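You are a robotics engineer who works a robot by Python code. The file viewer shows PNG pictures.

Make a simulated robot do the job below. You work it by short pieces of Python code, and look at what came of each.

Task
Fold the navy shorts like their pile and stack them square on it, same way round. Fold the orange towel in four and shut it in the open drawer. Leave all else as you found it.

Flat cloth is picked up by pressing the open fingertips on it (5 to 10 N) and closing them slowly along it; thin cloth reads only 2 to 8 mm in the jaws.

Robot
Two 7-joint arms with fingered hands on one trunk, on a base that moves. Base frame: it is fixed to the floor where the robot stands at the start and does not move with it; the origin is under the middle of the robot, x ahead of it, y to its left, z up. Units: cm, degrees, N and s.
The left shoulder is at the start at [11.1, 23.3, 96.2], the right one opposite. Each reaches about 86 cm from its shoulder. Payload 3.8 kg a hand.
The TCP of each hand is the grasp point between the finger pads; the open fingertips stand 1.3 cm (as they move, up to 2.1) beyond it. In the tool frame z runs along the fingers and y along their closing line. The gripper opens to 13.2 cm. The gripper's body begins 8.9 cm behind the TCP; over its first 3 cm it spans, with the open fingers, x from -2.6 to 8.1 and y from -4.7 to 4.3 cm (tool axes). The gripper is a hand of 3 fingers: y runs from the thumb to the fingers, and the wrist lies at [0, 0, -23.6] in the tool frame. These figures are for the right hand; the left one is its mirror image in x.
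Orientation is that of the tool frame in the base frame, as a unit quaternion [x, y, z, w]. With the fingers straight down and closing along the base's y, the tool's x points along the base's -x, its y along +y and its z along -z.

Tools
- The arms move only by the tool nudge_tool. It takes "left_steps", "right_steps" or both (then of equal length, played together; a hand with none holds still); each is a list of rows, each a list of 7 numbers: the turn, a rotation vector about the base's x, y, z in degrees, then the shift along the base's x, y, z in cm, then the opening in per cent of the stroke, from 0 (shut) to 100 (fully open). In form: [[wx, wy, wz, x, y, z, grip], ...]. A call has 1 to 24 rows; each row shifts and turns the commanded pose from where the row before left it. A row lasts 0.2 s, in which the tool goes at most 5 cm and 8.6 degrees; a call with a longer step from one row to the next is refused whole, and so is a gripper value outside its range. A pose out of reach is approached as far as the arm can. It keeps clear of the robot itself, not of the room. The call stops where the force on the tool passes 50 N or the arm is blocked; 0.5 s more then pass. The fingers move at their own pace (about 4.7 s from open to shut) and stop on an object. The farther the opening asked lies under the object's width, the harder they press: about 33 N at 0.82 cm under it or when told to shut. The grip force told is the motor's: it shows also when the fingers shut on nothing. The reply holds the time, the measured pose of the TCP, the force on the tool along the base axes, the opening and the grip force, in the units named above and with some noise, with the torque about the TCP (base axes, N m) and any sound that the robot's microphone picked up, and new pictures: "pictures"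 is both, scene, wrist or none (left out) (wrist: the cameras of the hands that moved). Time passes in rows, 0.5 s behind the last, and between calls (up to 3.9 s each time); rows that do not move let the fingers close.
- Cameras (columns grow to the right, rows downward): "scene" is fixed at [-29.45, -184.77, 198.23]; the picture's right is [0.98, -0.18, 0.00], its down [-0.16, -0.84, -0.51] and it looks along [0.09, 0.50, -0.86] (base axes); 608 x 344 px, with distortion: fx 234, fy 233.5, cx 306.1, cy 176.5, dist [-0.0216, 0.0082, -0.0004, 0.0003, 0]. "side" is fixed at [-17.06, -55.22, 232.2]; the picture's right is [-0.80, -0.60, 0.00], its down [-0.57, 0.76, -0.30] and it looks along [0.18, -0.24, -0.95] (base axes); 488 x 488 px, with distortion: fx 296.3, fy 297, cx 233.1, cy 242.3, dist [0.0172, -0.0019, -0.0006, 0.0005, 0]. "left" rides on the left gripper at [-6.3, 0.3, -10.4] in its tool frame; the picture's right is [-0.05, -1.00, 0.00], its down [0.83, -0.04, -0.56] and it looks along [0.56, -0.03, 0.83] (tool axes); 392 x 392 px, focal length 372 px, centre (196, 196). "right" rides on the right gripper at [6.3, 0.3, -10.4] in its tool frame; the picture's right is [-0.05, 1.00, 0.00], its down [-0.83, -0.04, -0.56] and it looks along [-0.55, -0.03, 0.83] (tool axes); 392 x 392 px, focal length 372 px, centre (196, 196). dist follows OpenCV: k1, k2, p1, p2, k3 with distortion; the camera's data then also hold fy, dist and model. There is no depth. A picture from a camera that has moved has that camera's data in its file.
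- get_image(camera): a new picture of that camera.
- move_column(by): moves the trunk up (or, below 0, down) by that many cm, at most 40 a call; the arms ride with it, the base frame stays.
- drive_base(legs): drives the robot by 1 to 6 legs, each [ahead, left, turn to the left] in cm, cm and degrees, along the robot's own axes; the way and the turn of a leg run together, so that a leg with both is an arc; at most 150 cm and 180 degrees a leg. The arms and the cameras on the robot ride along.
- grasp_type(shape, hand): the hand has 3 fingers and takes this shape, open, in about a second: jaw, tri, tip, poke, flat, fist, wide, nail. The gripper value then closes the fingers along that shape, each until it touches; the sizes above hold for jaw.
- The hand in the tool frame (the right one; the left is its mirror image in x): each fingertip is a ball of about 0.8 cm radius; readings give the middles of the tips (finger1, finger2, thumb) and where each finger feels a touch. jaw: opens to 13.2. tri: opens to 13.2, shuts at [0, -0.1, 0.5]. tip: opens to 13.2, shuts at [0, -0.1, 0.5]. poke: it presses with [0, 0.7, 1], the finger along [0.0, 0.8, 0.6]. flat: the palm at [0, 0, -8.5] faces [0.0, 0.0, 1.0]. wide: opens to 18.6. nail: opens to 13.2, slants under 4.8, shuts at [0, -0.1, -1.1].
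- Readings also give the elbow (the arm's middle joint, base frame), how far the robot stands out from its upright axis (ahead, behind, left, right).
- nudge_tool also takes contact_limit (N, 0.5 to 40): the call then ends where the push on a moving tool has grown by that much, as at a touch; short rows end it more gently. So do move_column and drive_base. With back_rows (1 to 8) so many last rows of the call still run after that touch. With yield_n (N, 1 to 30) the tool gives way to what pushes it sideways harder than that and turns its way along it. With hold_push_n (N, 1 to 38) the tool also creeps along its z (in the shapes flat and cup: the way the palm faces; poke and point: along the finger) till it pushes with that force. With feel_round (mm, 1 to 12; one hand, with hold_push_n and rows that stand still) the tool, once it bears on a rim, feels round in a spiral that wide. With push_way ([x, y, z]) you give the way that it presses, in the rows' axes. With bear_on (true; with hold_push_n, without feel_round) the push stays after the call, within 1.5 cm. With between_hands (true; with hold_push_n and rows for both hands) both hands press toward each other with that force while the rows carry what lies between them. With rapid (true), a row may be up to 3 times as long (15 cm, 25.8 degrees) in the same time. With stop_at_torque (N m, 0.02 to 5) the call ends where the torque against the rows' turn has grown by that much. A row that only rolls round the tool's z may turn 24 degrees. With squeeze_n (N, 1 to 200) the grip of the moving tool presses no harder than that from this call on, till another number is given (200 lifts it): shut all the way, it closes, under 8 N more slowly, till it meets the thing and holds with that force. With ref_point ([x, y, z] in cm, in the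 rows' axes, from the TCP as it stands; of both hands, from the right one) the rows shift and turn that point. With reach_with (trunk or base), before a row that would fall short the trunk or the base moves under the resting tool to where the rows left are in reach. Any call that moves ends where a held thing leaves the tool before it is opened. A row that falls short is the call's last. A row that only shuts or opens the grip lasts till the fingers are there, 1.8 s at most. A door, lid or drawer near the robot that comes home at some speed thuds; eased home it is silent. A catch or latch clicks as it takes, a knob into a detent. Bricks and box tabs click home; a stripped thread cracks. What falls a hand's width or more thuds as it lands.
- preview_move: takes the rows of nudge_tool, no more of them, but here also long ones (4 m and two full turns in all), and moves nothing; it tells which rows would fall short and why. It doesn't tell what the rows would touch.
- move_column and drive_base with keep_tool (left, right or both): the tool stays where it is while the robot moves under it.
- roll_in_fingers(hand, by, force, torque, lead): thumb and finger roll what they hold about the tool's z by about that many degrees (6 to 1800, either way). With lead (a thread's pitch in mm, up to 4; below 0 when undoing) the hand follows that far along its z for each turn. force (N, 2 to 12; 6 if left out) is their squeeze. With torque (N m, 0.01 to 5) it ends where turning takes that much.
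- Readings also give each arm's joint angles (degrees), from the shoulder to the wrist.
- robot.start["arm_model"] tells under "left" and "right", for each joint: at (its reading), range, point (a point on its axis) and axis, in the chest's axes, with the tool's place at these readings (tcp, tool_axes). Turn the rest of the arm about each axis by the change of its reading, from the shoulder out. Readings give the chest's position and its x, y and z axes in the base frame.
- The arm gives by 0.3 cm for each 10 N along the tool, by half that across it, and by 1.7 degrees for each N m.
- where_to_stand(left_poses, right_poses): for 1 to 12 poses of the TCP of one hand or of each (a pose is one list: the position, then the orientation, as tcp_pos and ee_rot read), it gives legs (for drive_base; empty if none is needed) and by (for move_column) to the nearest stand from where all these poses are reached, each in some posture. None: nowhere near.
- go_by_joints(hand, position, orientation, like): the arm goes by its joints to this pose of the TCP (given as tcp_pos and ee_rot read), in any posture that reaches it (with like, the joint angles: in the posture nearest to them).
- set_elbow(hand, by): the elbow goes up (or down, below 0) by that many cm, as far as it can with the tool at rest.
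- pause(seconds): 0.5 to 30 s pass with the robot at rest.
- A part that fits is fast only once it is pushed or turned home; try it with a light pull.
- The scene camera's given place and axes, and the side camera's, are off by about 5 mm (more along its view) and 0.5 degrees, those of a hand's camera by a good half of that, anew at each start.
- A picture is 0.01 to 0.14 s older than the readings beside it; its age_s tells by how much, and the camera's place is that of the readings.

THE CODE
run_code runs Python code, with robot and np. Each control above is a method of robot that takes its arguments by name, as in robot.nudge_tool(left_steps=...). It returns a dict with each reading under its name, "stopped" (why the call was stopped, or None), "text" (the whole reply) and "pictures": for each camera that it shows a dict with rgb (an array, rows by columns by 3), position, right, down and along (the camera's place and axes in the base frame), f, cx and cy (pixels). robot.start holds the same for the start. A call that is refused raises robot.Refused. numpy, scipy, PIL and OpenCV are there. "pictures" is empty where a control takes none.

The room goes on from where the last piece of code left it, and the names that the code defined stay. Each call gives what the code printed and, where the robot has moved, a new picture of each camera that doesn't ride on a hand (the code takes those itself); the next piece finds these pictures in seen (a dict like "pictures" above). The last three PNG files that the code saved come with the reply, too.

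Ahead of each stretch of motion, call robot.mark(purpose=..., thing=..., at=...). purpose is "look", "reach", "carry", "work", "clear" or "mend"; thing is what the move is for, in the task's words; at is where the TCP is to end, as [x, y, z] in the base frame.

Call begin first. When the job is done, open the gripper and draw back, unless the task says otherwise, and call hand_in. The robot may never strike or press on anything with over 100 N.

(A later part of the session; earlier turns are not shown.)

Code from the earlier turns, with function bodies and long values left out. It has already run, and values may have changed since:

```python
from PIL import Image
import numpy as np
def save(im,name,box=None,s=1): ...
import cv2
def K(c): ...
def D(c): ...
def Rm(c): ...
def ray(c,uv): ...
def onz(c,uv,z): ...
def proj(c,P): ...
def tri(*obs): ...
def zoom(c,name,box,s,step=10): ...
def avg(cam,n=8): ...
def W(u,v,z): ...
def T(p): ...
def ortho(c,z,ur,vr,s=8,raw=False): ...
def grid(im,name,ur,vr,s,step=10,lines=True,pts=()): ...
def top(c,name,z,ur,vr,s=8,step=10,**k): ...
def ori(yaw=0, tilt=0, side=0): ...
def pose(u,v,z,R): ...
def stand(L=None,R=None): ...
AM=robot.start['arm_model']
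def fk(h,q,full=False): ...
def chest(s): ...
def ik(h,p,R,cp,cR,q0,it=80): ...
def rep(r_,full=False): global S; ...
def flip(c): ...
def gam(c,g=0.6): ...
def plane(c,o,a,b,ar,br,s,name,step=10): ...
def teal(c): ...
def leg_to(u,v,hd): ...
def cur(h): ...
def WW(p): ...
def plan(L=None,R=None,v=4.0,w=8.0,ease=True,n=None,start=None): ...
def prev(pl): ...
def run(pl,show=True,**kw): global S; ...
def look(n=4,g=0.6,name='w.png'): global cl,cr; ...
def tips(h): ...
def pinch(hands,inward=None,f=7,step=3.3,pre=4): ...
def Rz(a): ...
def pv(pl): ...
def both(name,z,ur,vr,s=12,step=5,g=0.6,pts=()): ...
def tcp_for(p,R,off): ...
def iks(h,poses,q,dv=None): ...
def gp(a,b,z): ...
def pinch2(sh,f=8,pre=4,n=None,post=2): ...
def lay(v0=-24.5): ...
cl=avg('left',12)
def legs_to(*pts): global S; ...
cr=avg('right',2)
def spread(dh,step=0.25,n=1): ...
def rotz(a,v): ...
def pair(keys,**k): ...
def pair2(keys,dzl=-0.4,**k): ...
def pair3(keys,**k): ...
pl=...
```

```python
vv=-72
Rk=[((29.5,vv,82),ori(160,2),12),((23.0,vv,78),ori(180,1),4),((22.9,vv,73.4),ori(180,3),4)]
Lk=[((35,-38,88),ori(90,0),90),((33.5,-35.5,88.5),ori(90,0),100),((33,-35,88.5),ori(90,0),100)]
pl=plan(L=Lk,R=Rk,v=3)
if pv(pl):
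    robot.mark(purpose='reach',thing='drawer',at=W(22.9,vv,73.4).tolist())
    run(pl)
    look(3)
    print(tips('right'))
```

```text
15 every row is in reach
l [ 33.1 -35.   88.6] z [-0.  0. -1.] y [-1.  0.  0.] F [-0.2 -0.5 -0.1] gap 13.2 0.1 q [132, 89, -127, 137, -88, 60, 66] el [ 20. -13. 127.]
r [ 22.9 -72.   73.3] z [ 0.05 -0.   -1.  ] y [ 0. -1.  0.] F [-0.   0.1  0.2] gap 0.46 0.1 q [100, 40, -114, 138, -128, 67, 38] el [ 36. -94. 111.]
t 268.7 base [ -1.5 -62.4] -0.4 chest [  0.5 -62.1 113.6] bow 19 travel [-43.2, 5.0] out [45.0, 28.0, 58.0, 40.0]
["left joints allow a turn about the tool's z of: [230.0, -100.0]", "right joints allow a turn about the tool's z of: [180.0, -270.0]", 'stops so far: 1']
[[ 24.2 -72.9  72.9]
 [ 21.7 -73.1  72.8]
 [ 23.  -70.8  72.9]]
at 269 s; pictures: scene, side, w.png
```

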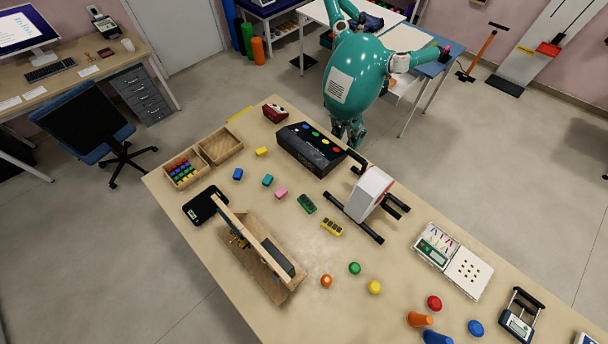

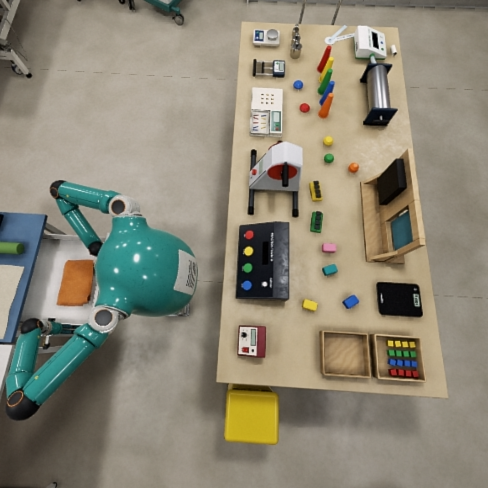

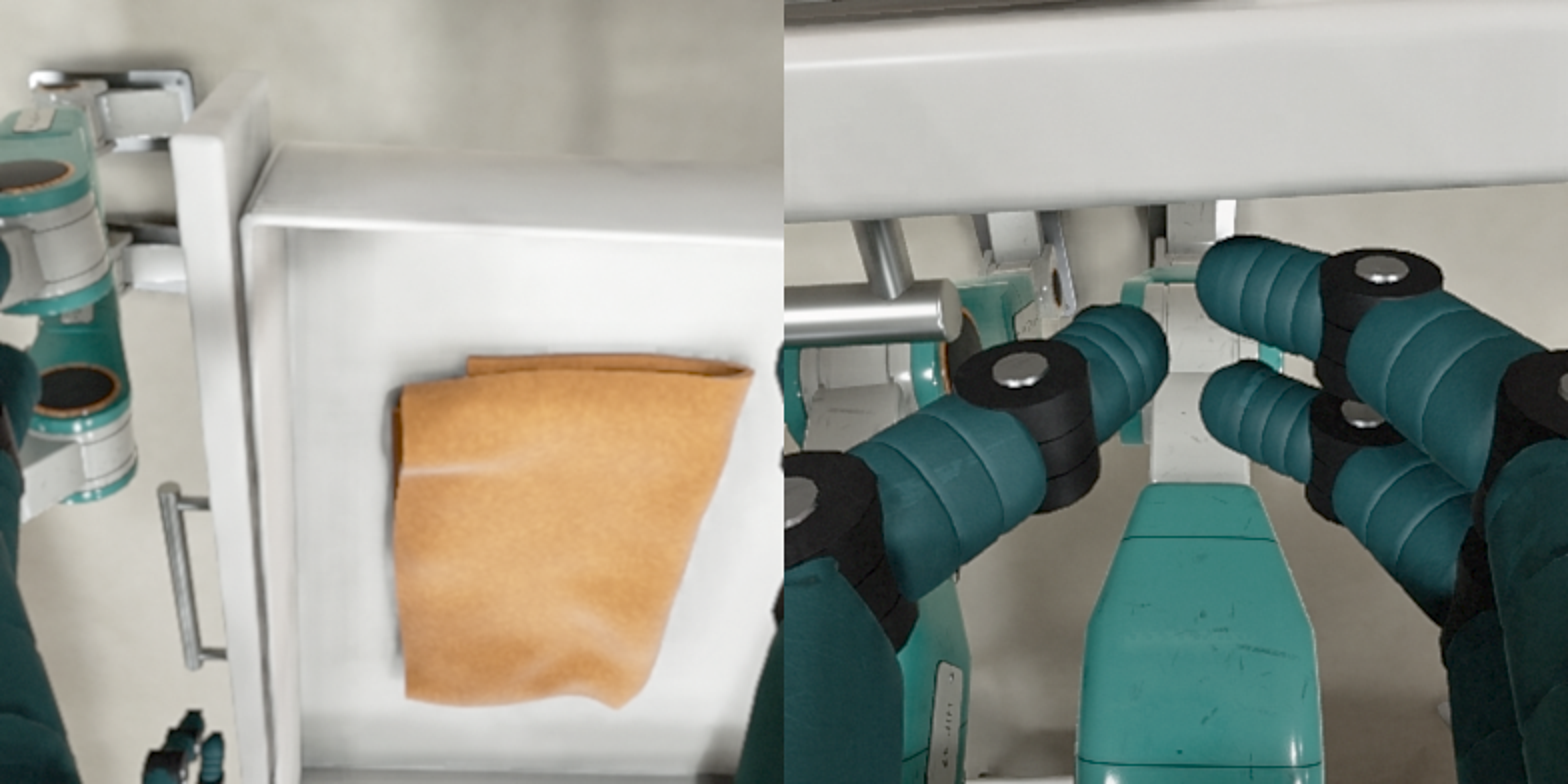

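```python
p0,R0_=cur('right');N=23
w=np.minimum(np.minimum(0.3+0.13*np.arange(N),1.0),0.3+0.16*np.arange(N)[::-1]);s=np.r_[0,np.cumsum(w)]/w.sum()
us=p0[0]+(54.5-p0[0])*s;ts_=3+(52-3)*np.clip(s/0.85,0,1);zs=p0[2]+(72.3-p0[2])*np.clip(s/0.85,0,1)
Rs=[R0_]+[ori(180,t) for t in ts_[1:]]
rows=[[*map(float,np.degrees((Rs[i+1]*Rs[i].inv()).as_rotvec())),*map(float,WW(np.array([us[i+1]-us[i],0,zs[i+1]-zs[i]]))),4.0] for i in range(N)]
pl={'right_steps':rows};print(np.diff(us).round(1))
if pv(pl):
    robot.mark(purpose='work',thing='drawer',at=W(61,vv,72.3).tolist())
    run(pl)
    look(3)
    sd=avg('side',6);zoom(sd,'a.png',(0,205,135,365),6,10)
    print(tips('right'))
```

```text
[0.5 0.7 0.9 1.2 1.4 1.6 1.7 1.7 1.7 1.7 1.7 1.7 1.7 1.7 1.7 1.7 1.7 1.7
 1.6 1.3 1.  0.8 0.5]
23 every row is in reach
l [ 33.  -35.   88.5] z [-0.  0. -1.] y [-1.  0.  0.] F [-0.1 -0.7 -0.1] gap 13.2 0.0 q [132, 89, -127, 137, -88, 60, 66] el [ 20. -12. 127.]
r [ 54.3 -71.9  72.4] z [ 0.79 -0.   -0.61] y [-0. -1.  0.] F [-4.5 -0.4  0. ] gap 0.53 0.1 q [110, 25, -137, 102, -163, 65, 60] el [ 37. -86. 113.]
t 273.6 base [ -1.5 -62.4] -0.4 chest [  0.5 -62.1 113.5] bow 19 travel [-43.2, 5.0] out [58.0, 28.0, 58.0, 31.0]
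["right joints allow a turn about the tool's z of: [120.0, -240.0]", 'stops so far: 1', 'right_touch: [[1.56, 0.95, 1.43], -, -]']
[[ 55.5 -72.9  73. ]
 [ 54.1 -73.   71.1]
 [ 54.6 -70.7  72.1]]
at 274 s; pictures: scene, side, w.png, a.png
```

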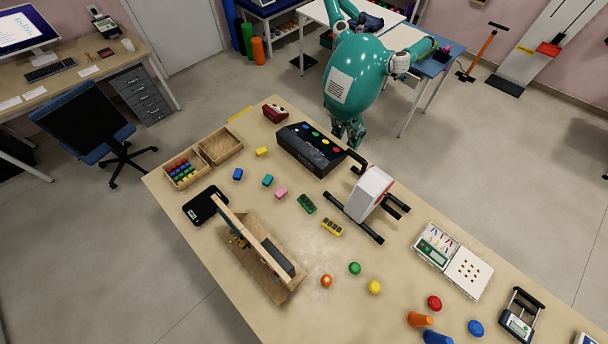

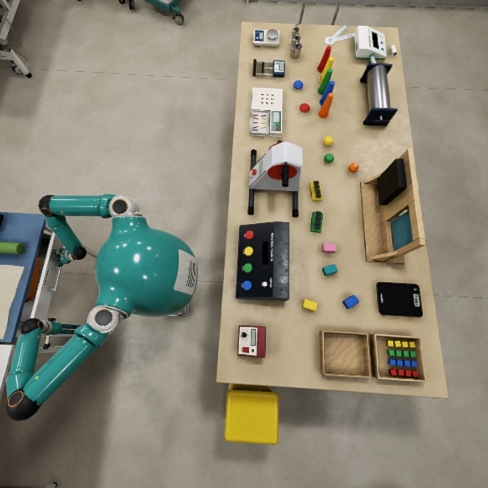

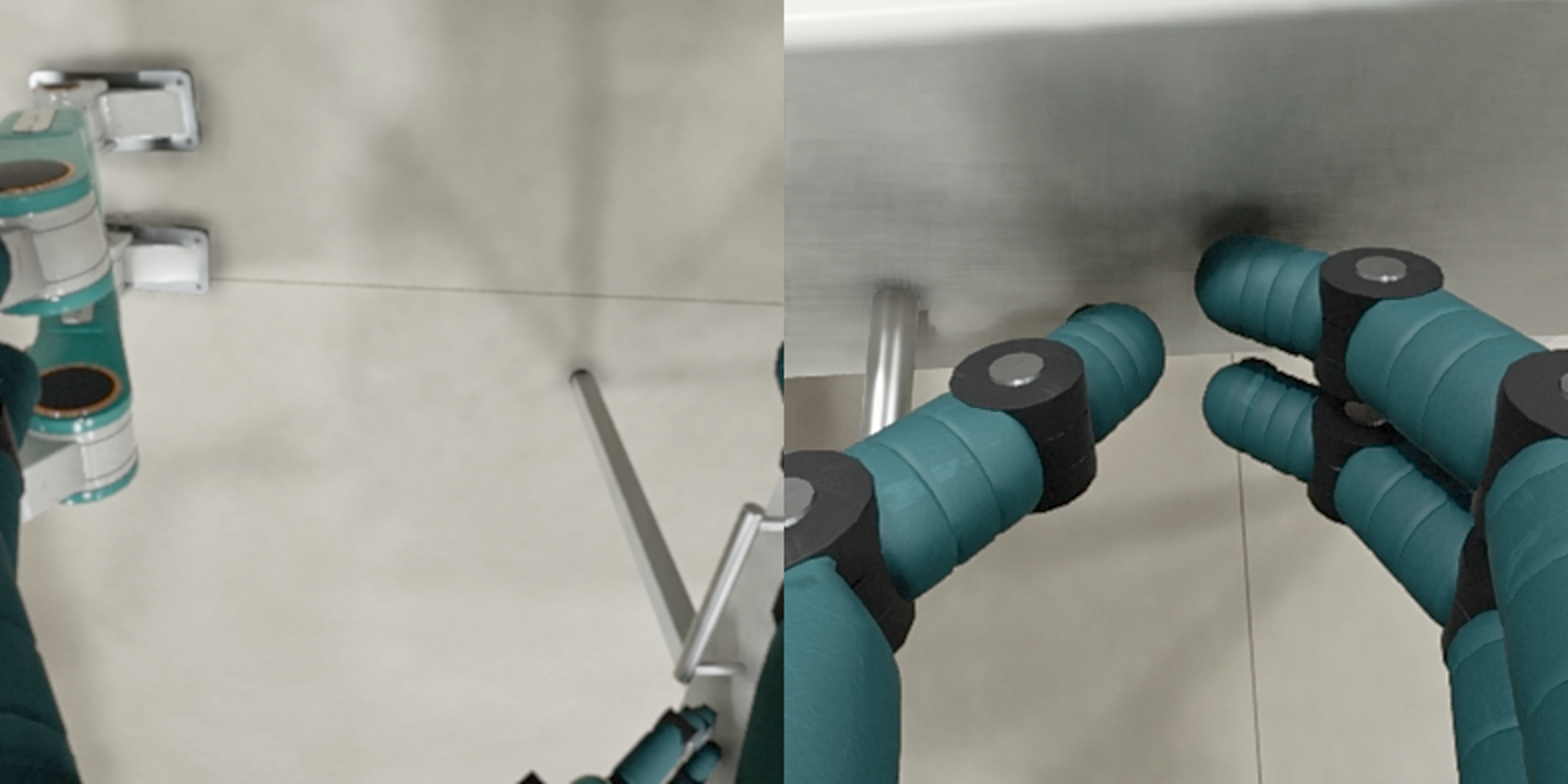

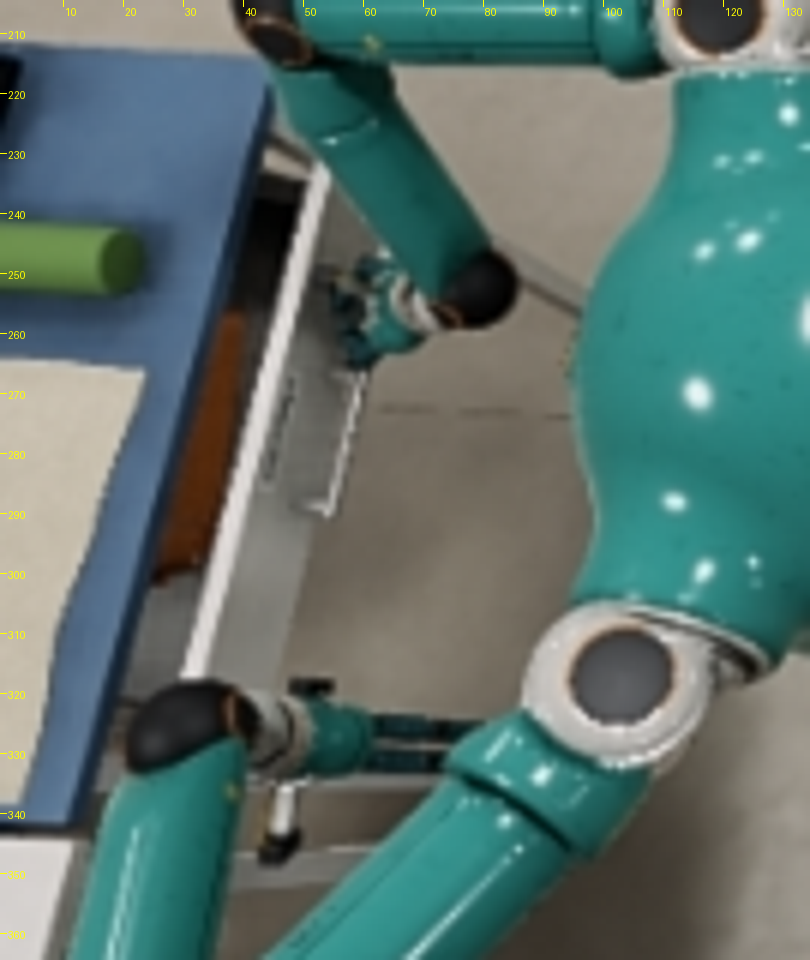

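```python
d=WW(np.array([0.45,0,0]))
pl={'right_steps':[[0,0,0,*map(float,d),4.0]]*22}
if pv(pl):
    run(pl,contact_limit=10)
    look(3)
    sd=avg('side',6);zoom(sd,'a.png',(0,205,135,365),6,10)
    print(tips('right'))
```

```text
22 every row is in reach
STOPPED stopped in row 19 (right hand): the force on the tool changed by as much as was asked; the commanded pose now lies on the row's line, as far along as the tool got
l [ 33.  -35.   88.5] z [-0.  0. -1.] y [-1.  0.  0.] F [-0.2 -0.5  0.2] gap 13.2 0.0 q [133, 89, -127, 137, -88, 61, 66] el [ 20. -12. 127.]
r [ 61.4 -71.9  72.3] z [ 0.79 -0.   -0.62] y [-0.01 -1.   -0.01] F [-5.1 -0.7 -0.2] gap 0.53 0.1 q [106, 28, -130, 87, -161, 54, 48] el [ 37. -88. 112.]
t 277.9 base [ -1.5 -62.4] -0.4 chest [  0.5 -62.1 113.5] bow 19 travel [-43.1, 5.1] out [65.0, 28.0, 58.0, 32.0]
["right joints allow a turn about the tool's z of: [140.0, -230.0]", 'heard: thud', 'stops so far: 1', "stopped in row 19 (right hand): the force on the tool changed by as much as was asked; the commanded pose now lies on the row's line, as far along as the tool got", 'right_touch: [[1.61, 0.89, 1.4], -, -]']
[[ 62.6 -73.   72.9]
 [ 61.2 -73.   71. ]
 [ 61.8 -70.7  72.1]]
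at 278 s; pictures: scene, side, w.png, a.png
```

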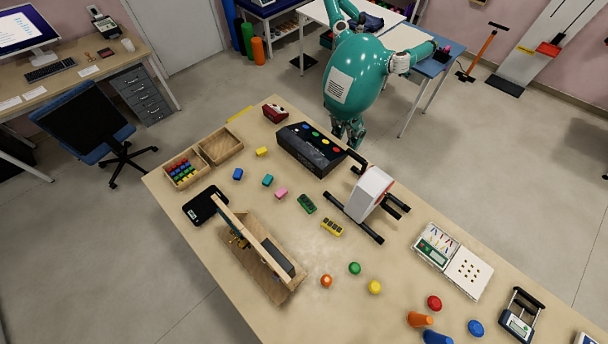

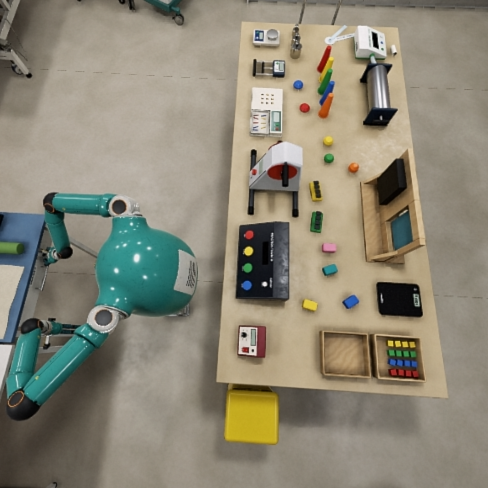

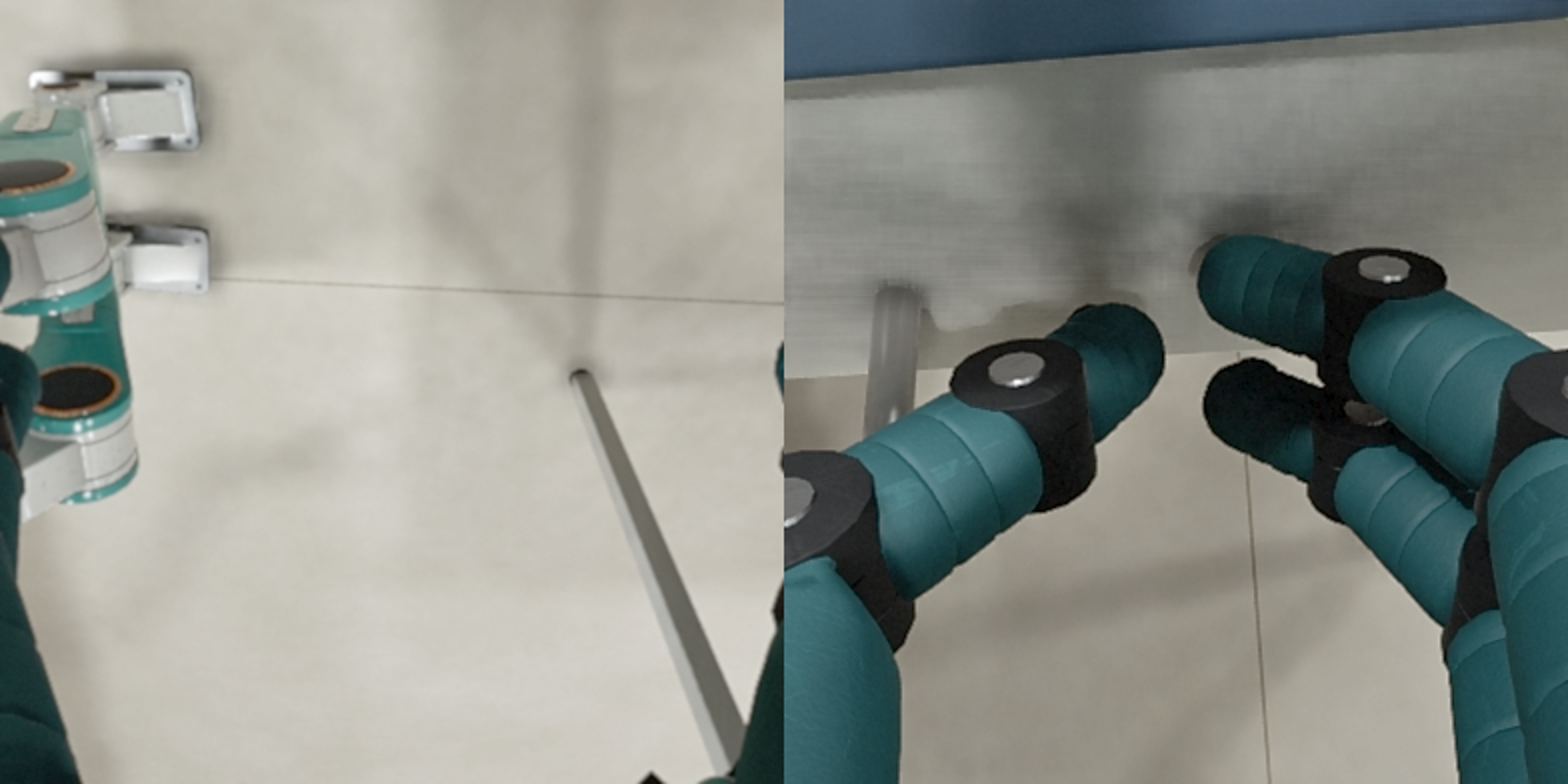

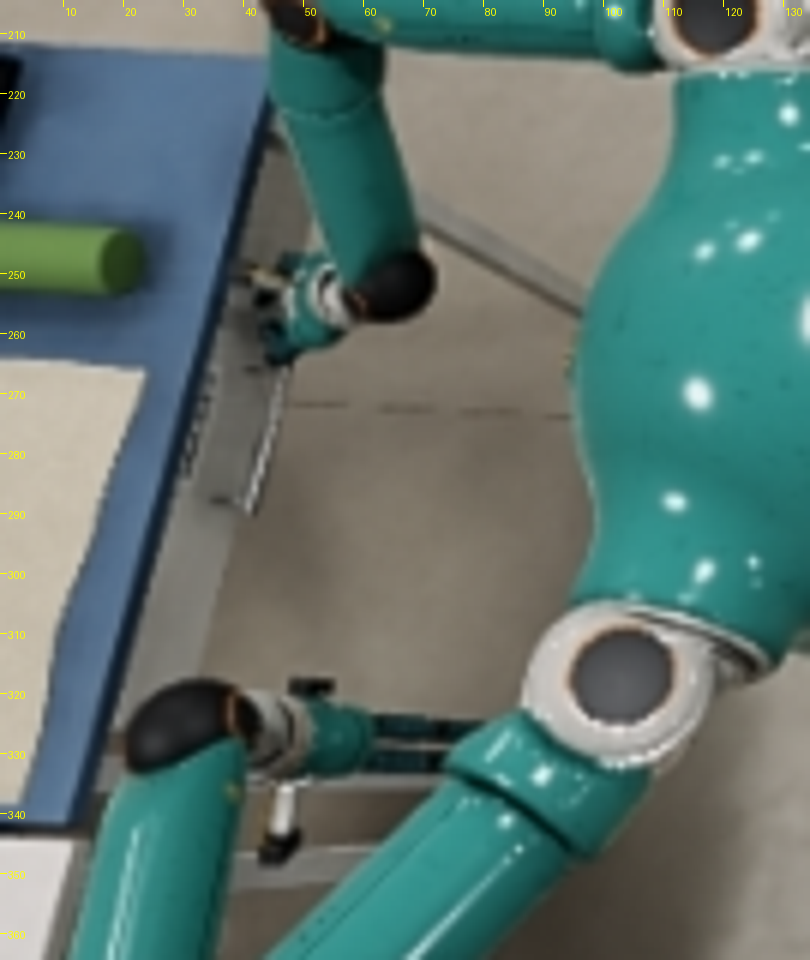

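```python
pl=plan(R=[((54,-73,76),ori(180,45),20),((38,-80,86),ori(170,15),100)],v=3.5)
if pv(pl):
    robot.mark(purpose='clear',thing='drawer',at=W(38,-80,86).tolist())
    run(pl)
    sd=avg('side',10);sc=avg('scene',10)
    zoom(sd,'a.png',(0,205,135,365),6,10)
    zoom(sc,'b.png',(290,0,480,130),6,10)
    look(3)
```

```text
19 every row is in reach
l [ 33.  -35.   88.5] z [-0.  0. -1.] y [-1.  0.  0.] F [-0.3 -0.5  0.2] gap 13.2 0.0 q [133, 89, -127, 137, -88, 61, 66] el [ 20. -12. 127.]
r [ 38.2 -80.   86.1] z [ 0.26  0.   -0.97] y [-0.16 -0.99 -0.04] F [-0.3 -0.1 -0.1] gap 13.18 0.1 q [132, 64, -127, 136, -112, 50, 22] el [  29. -102.  129.]
t 282.0 base [ -1.5 -62.4] -0.4 chest [  0.5 -62.1 113.4] bow 19 travel [-43.1, 5.1] out [45.0, 28.0, 58.0, 48.0]
["right joints allow a turn about the tool's z of: [160.0, -200.0]", 'stops so far: 1']
at 282 s; pictures: scene, side, a.png, b.png, w.png
```

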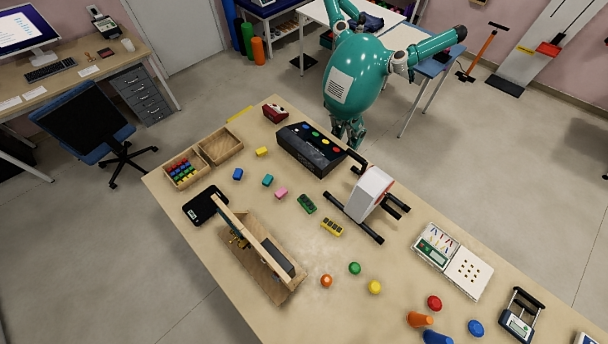

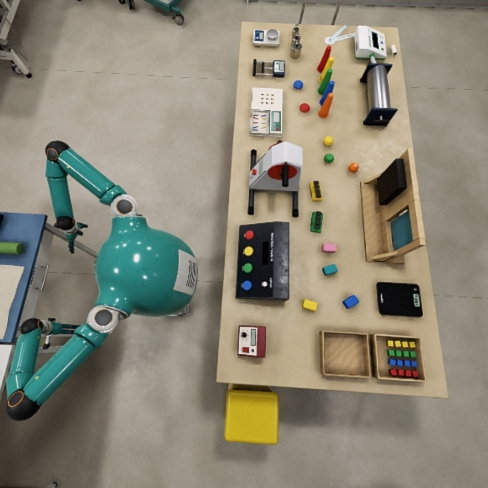

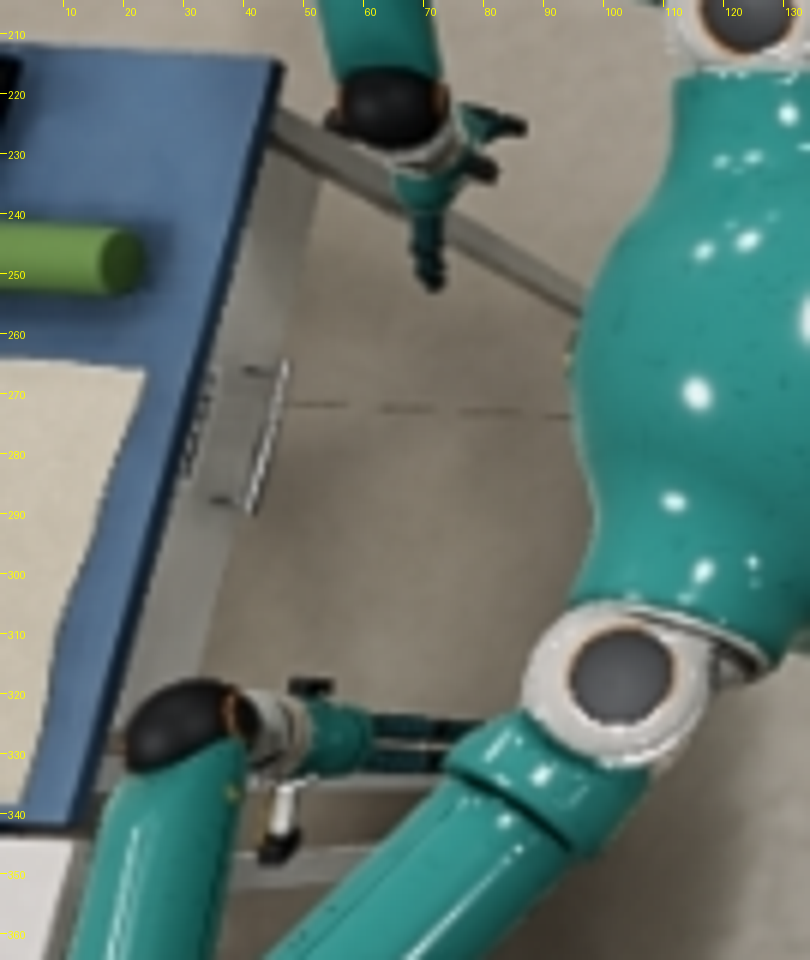

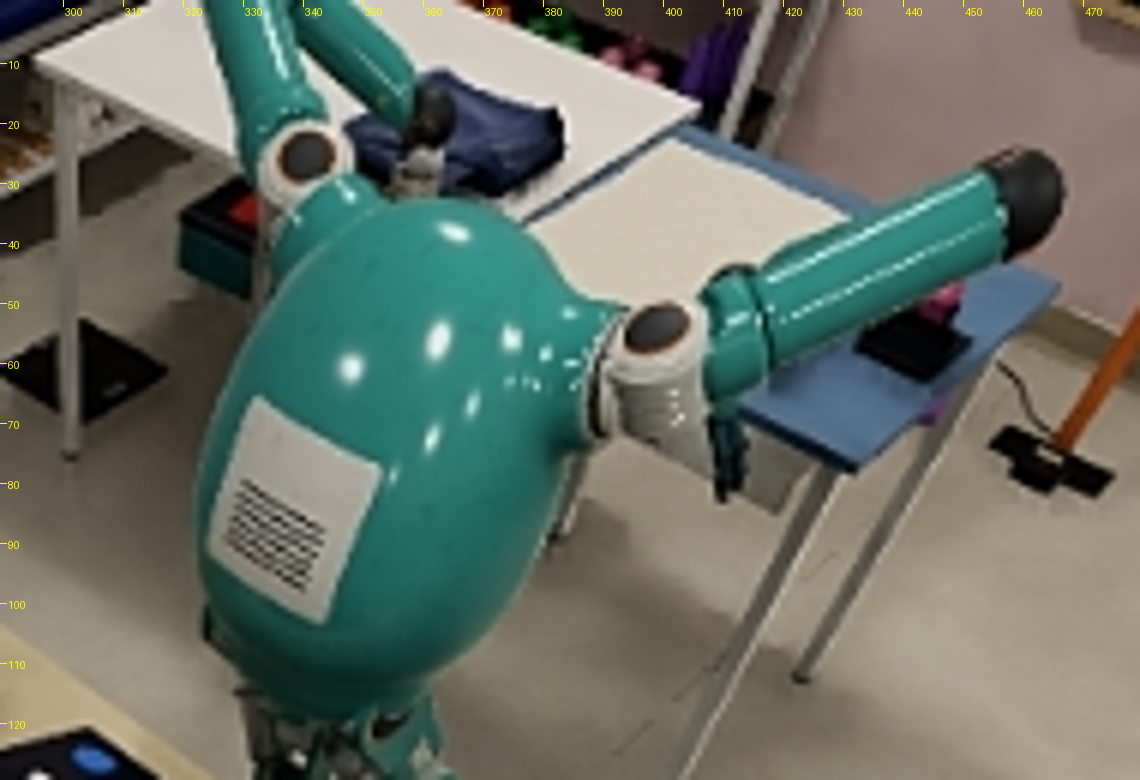

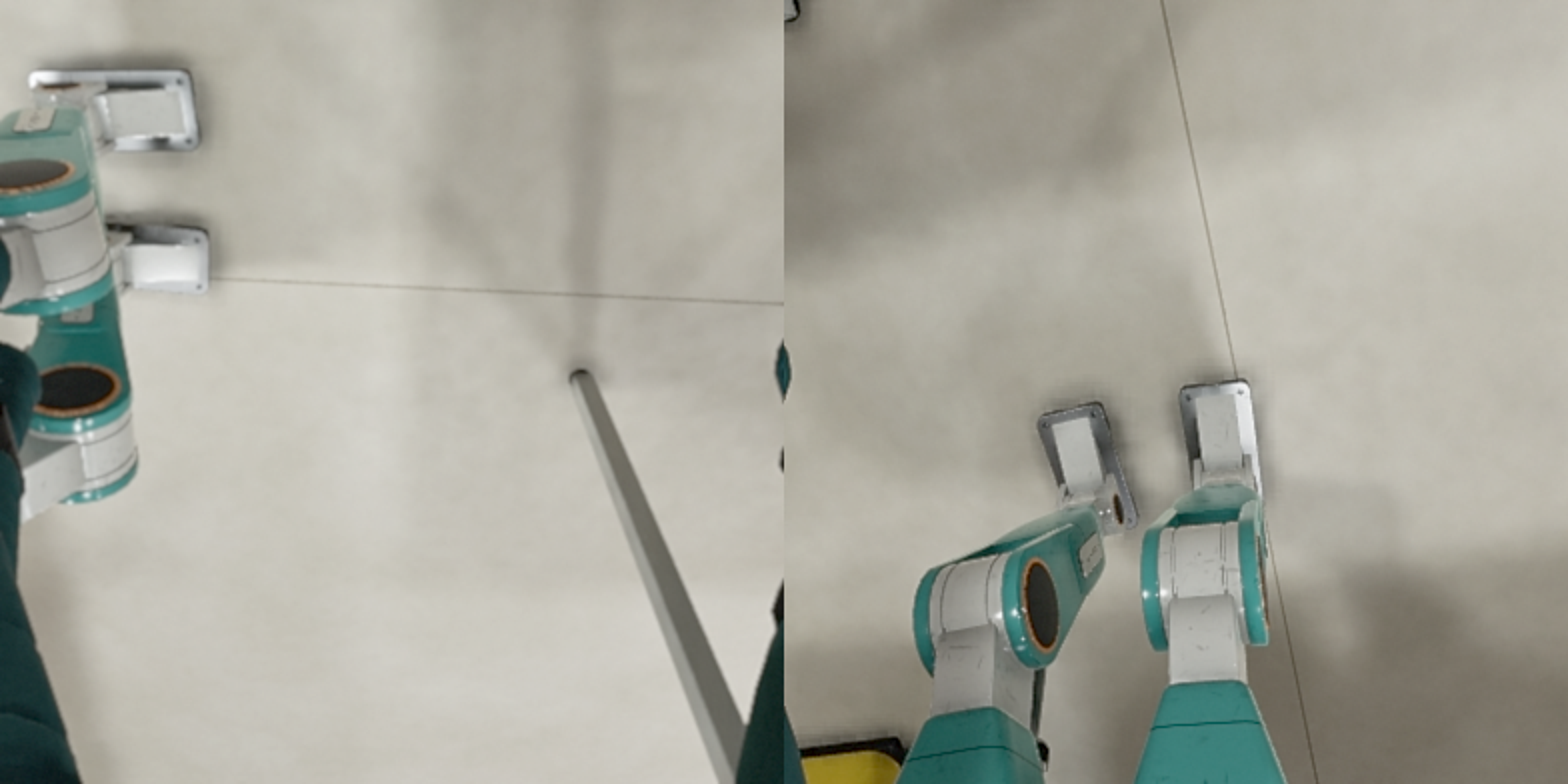

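```python
st=robot.start['pictures']
ims=[]
for k,c in (('scene',sc),('side',sd)):
    a=st[k]['rgb'].astype(float);b=c['rgb'].astype(float)
    g=np.median(a.reshape(-1,3),0)/np.median(b.reshape(-1,3),0)
    d=np.clip(np.abs(cv2.GaussianBlur(a,(0,0),0.8)-cv2.GaussianBlur(b*g,(0,0),0.8))*3,0,255)
    Image.fromarray(np.hstack([a,d]).astype(np.uint8)).resize((a.shape[1]*3,int(a.shape[0]*1.5))).save(k+'_d.png')
print('handle',T(onz(sd,(47.3,264.5),70.5)).round(1),T(onz(sd,(41,290),70.5)).round(1))
```

```text
handle [ 60.1 -68.3  70.5] [ 60.1 -54.2  70.5]
at 282 s; pictures: scene_d.png, side_d.png
```

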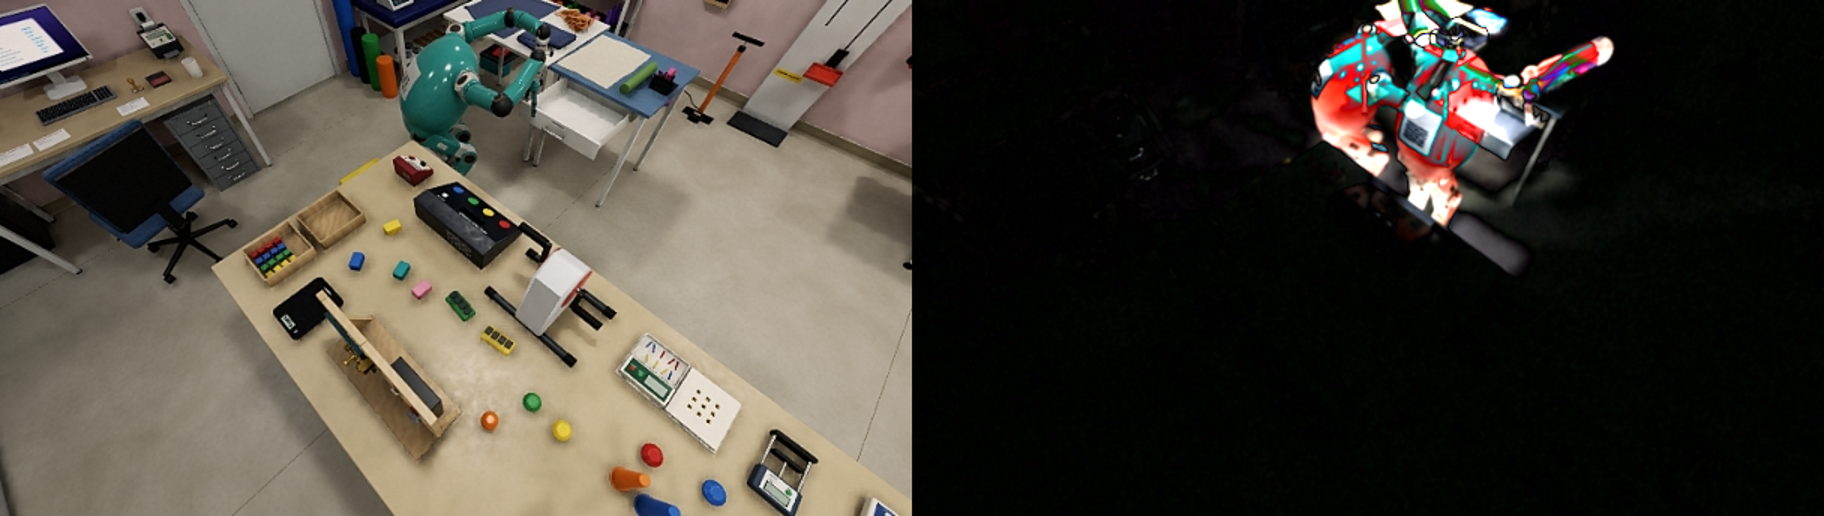

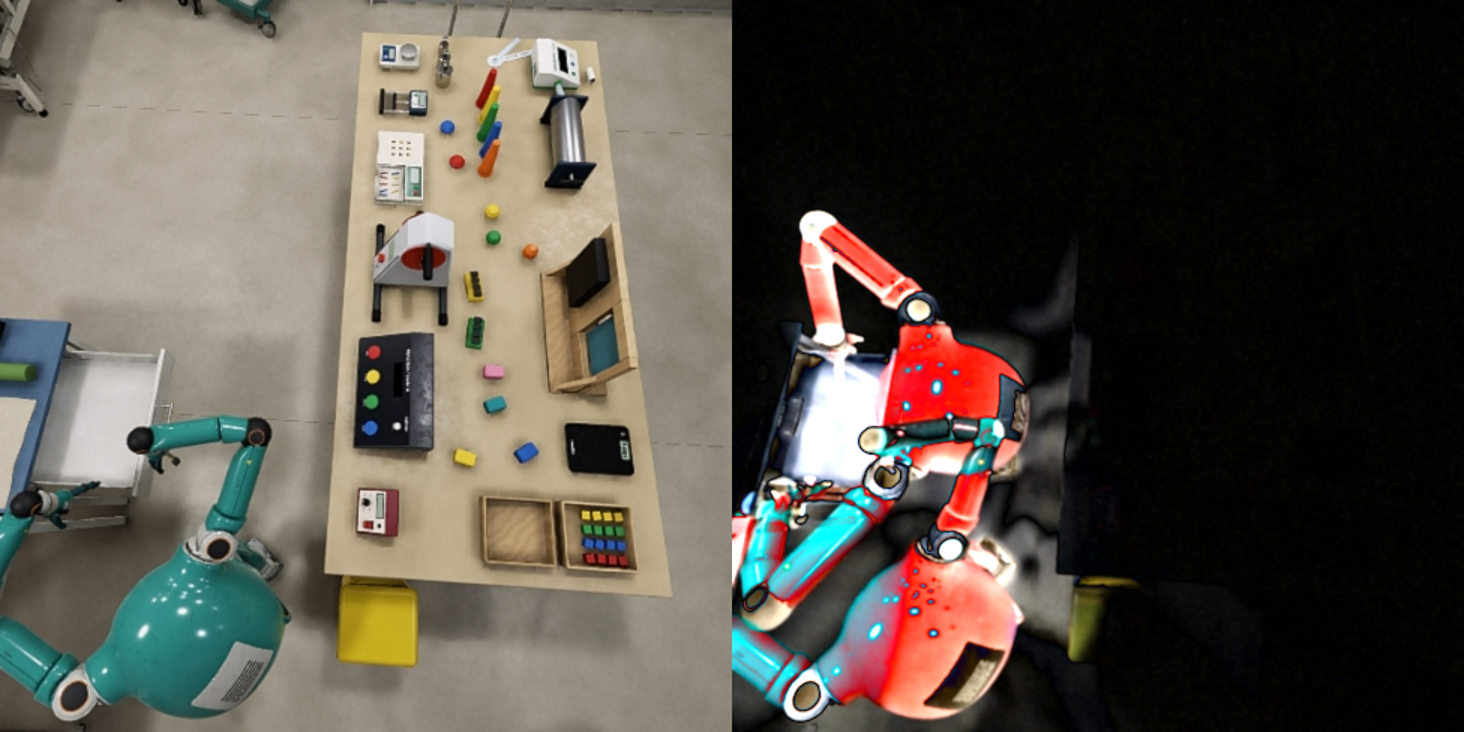

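Request:
hand_in()

```text
Handed in.
```

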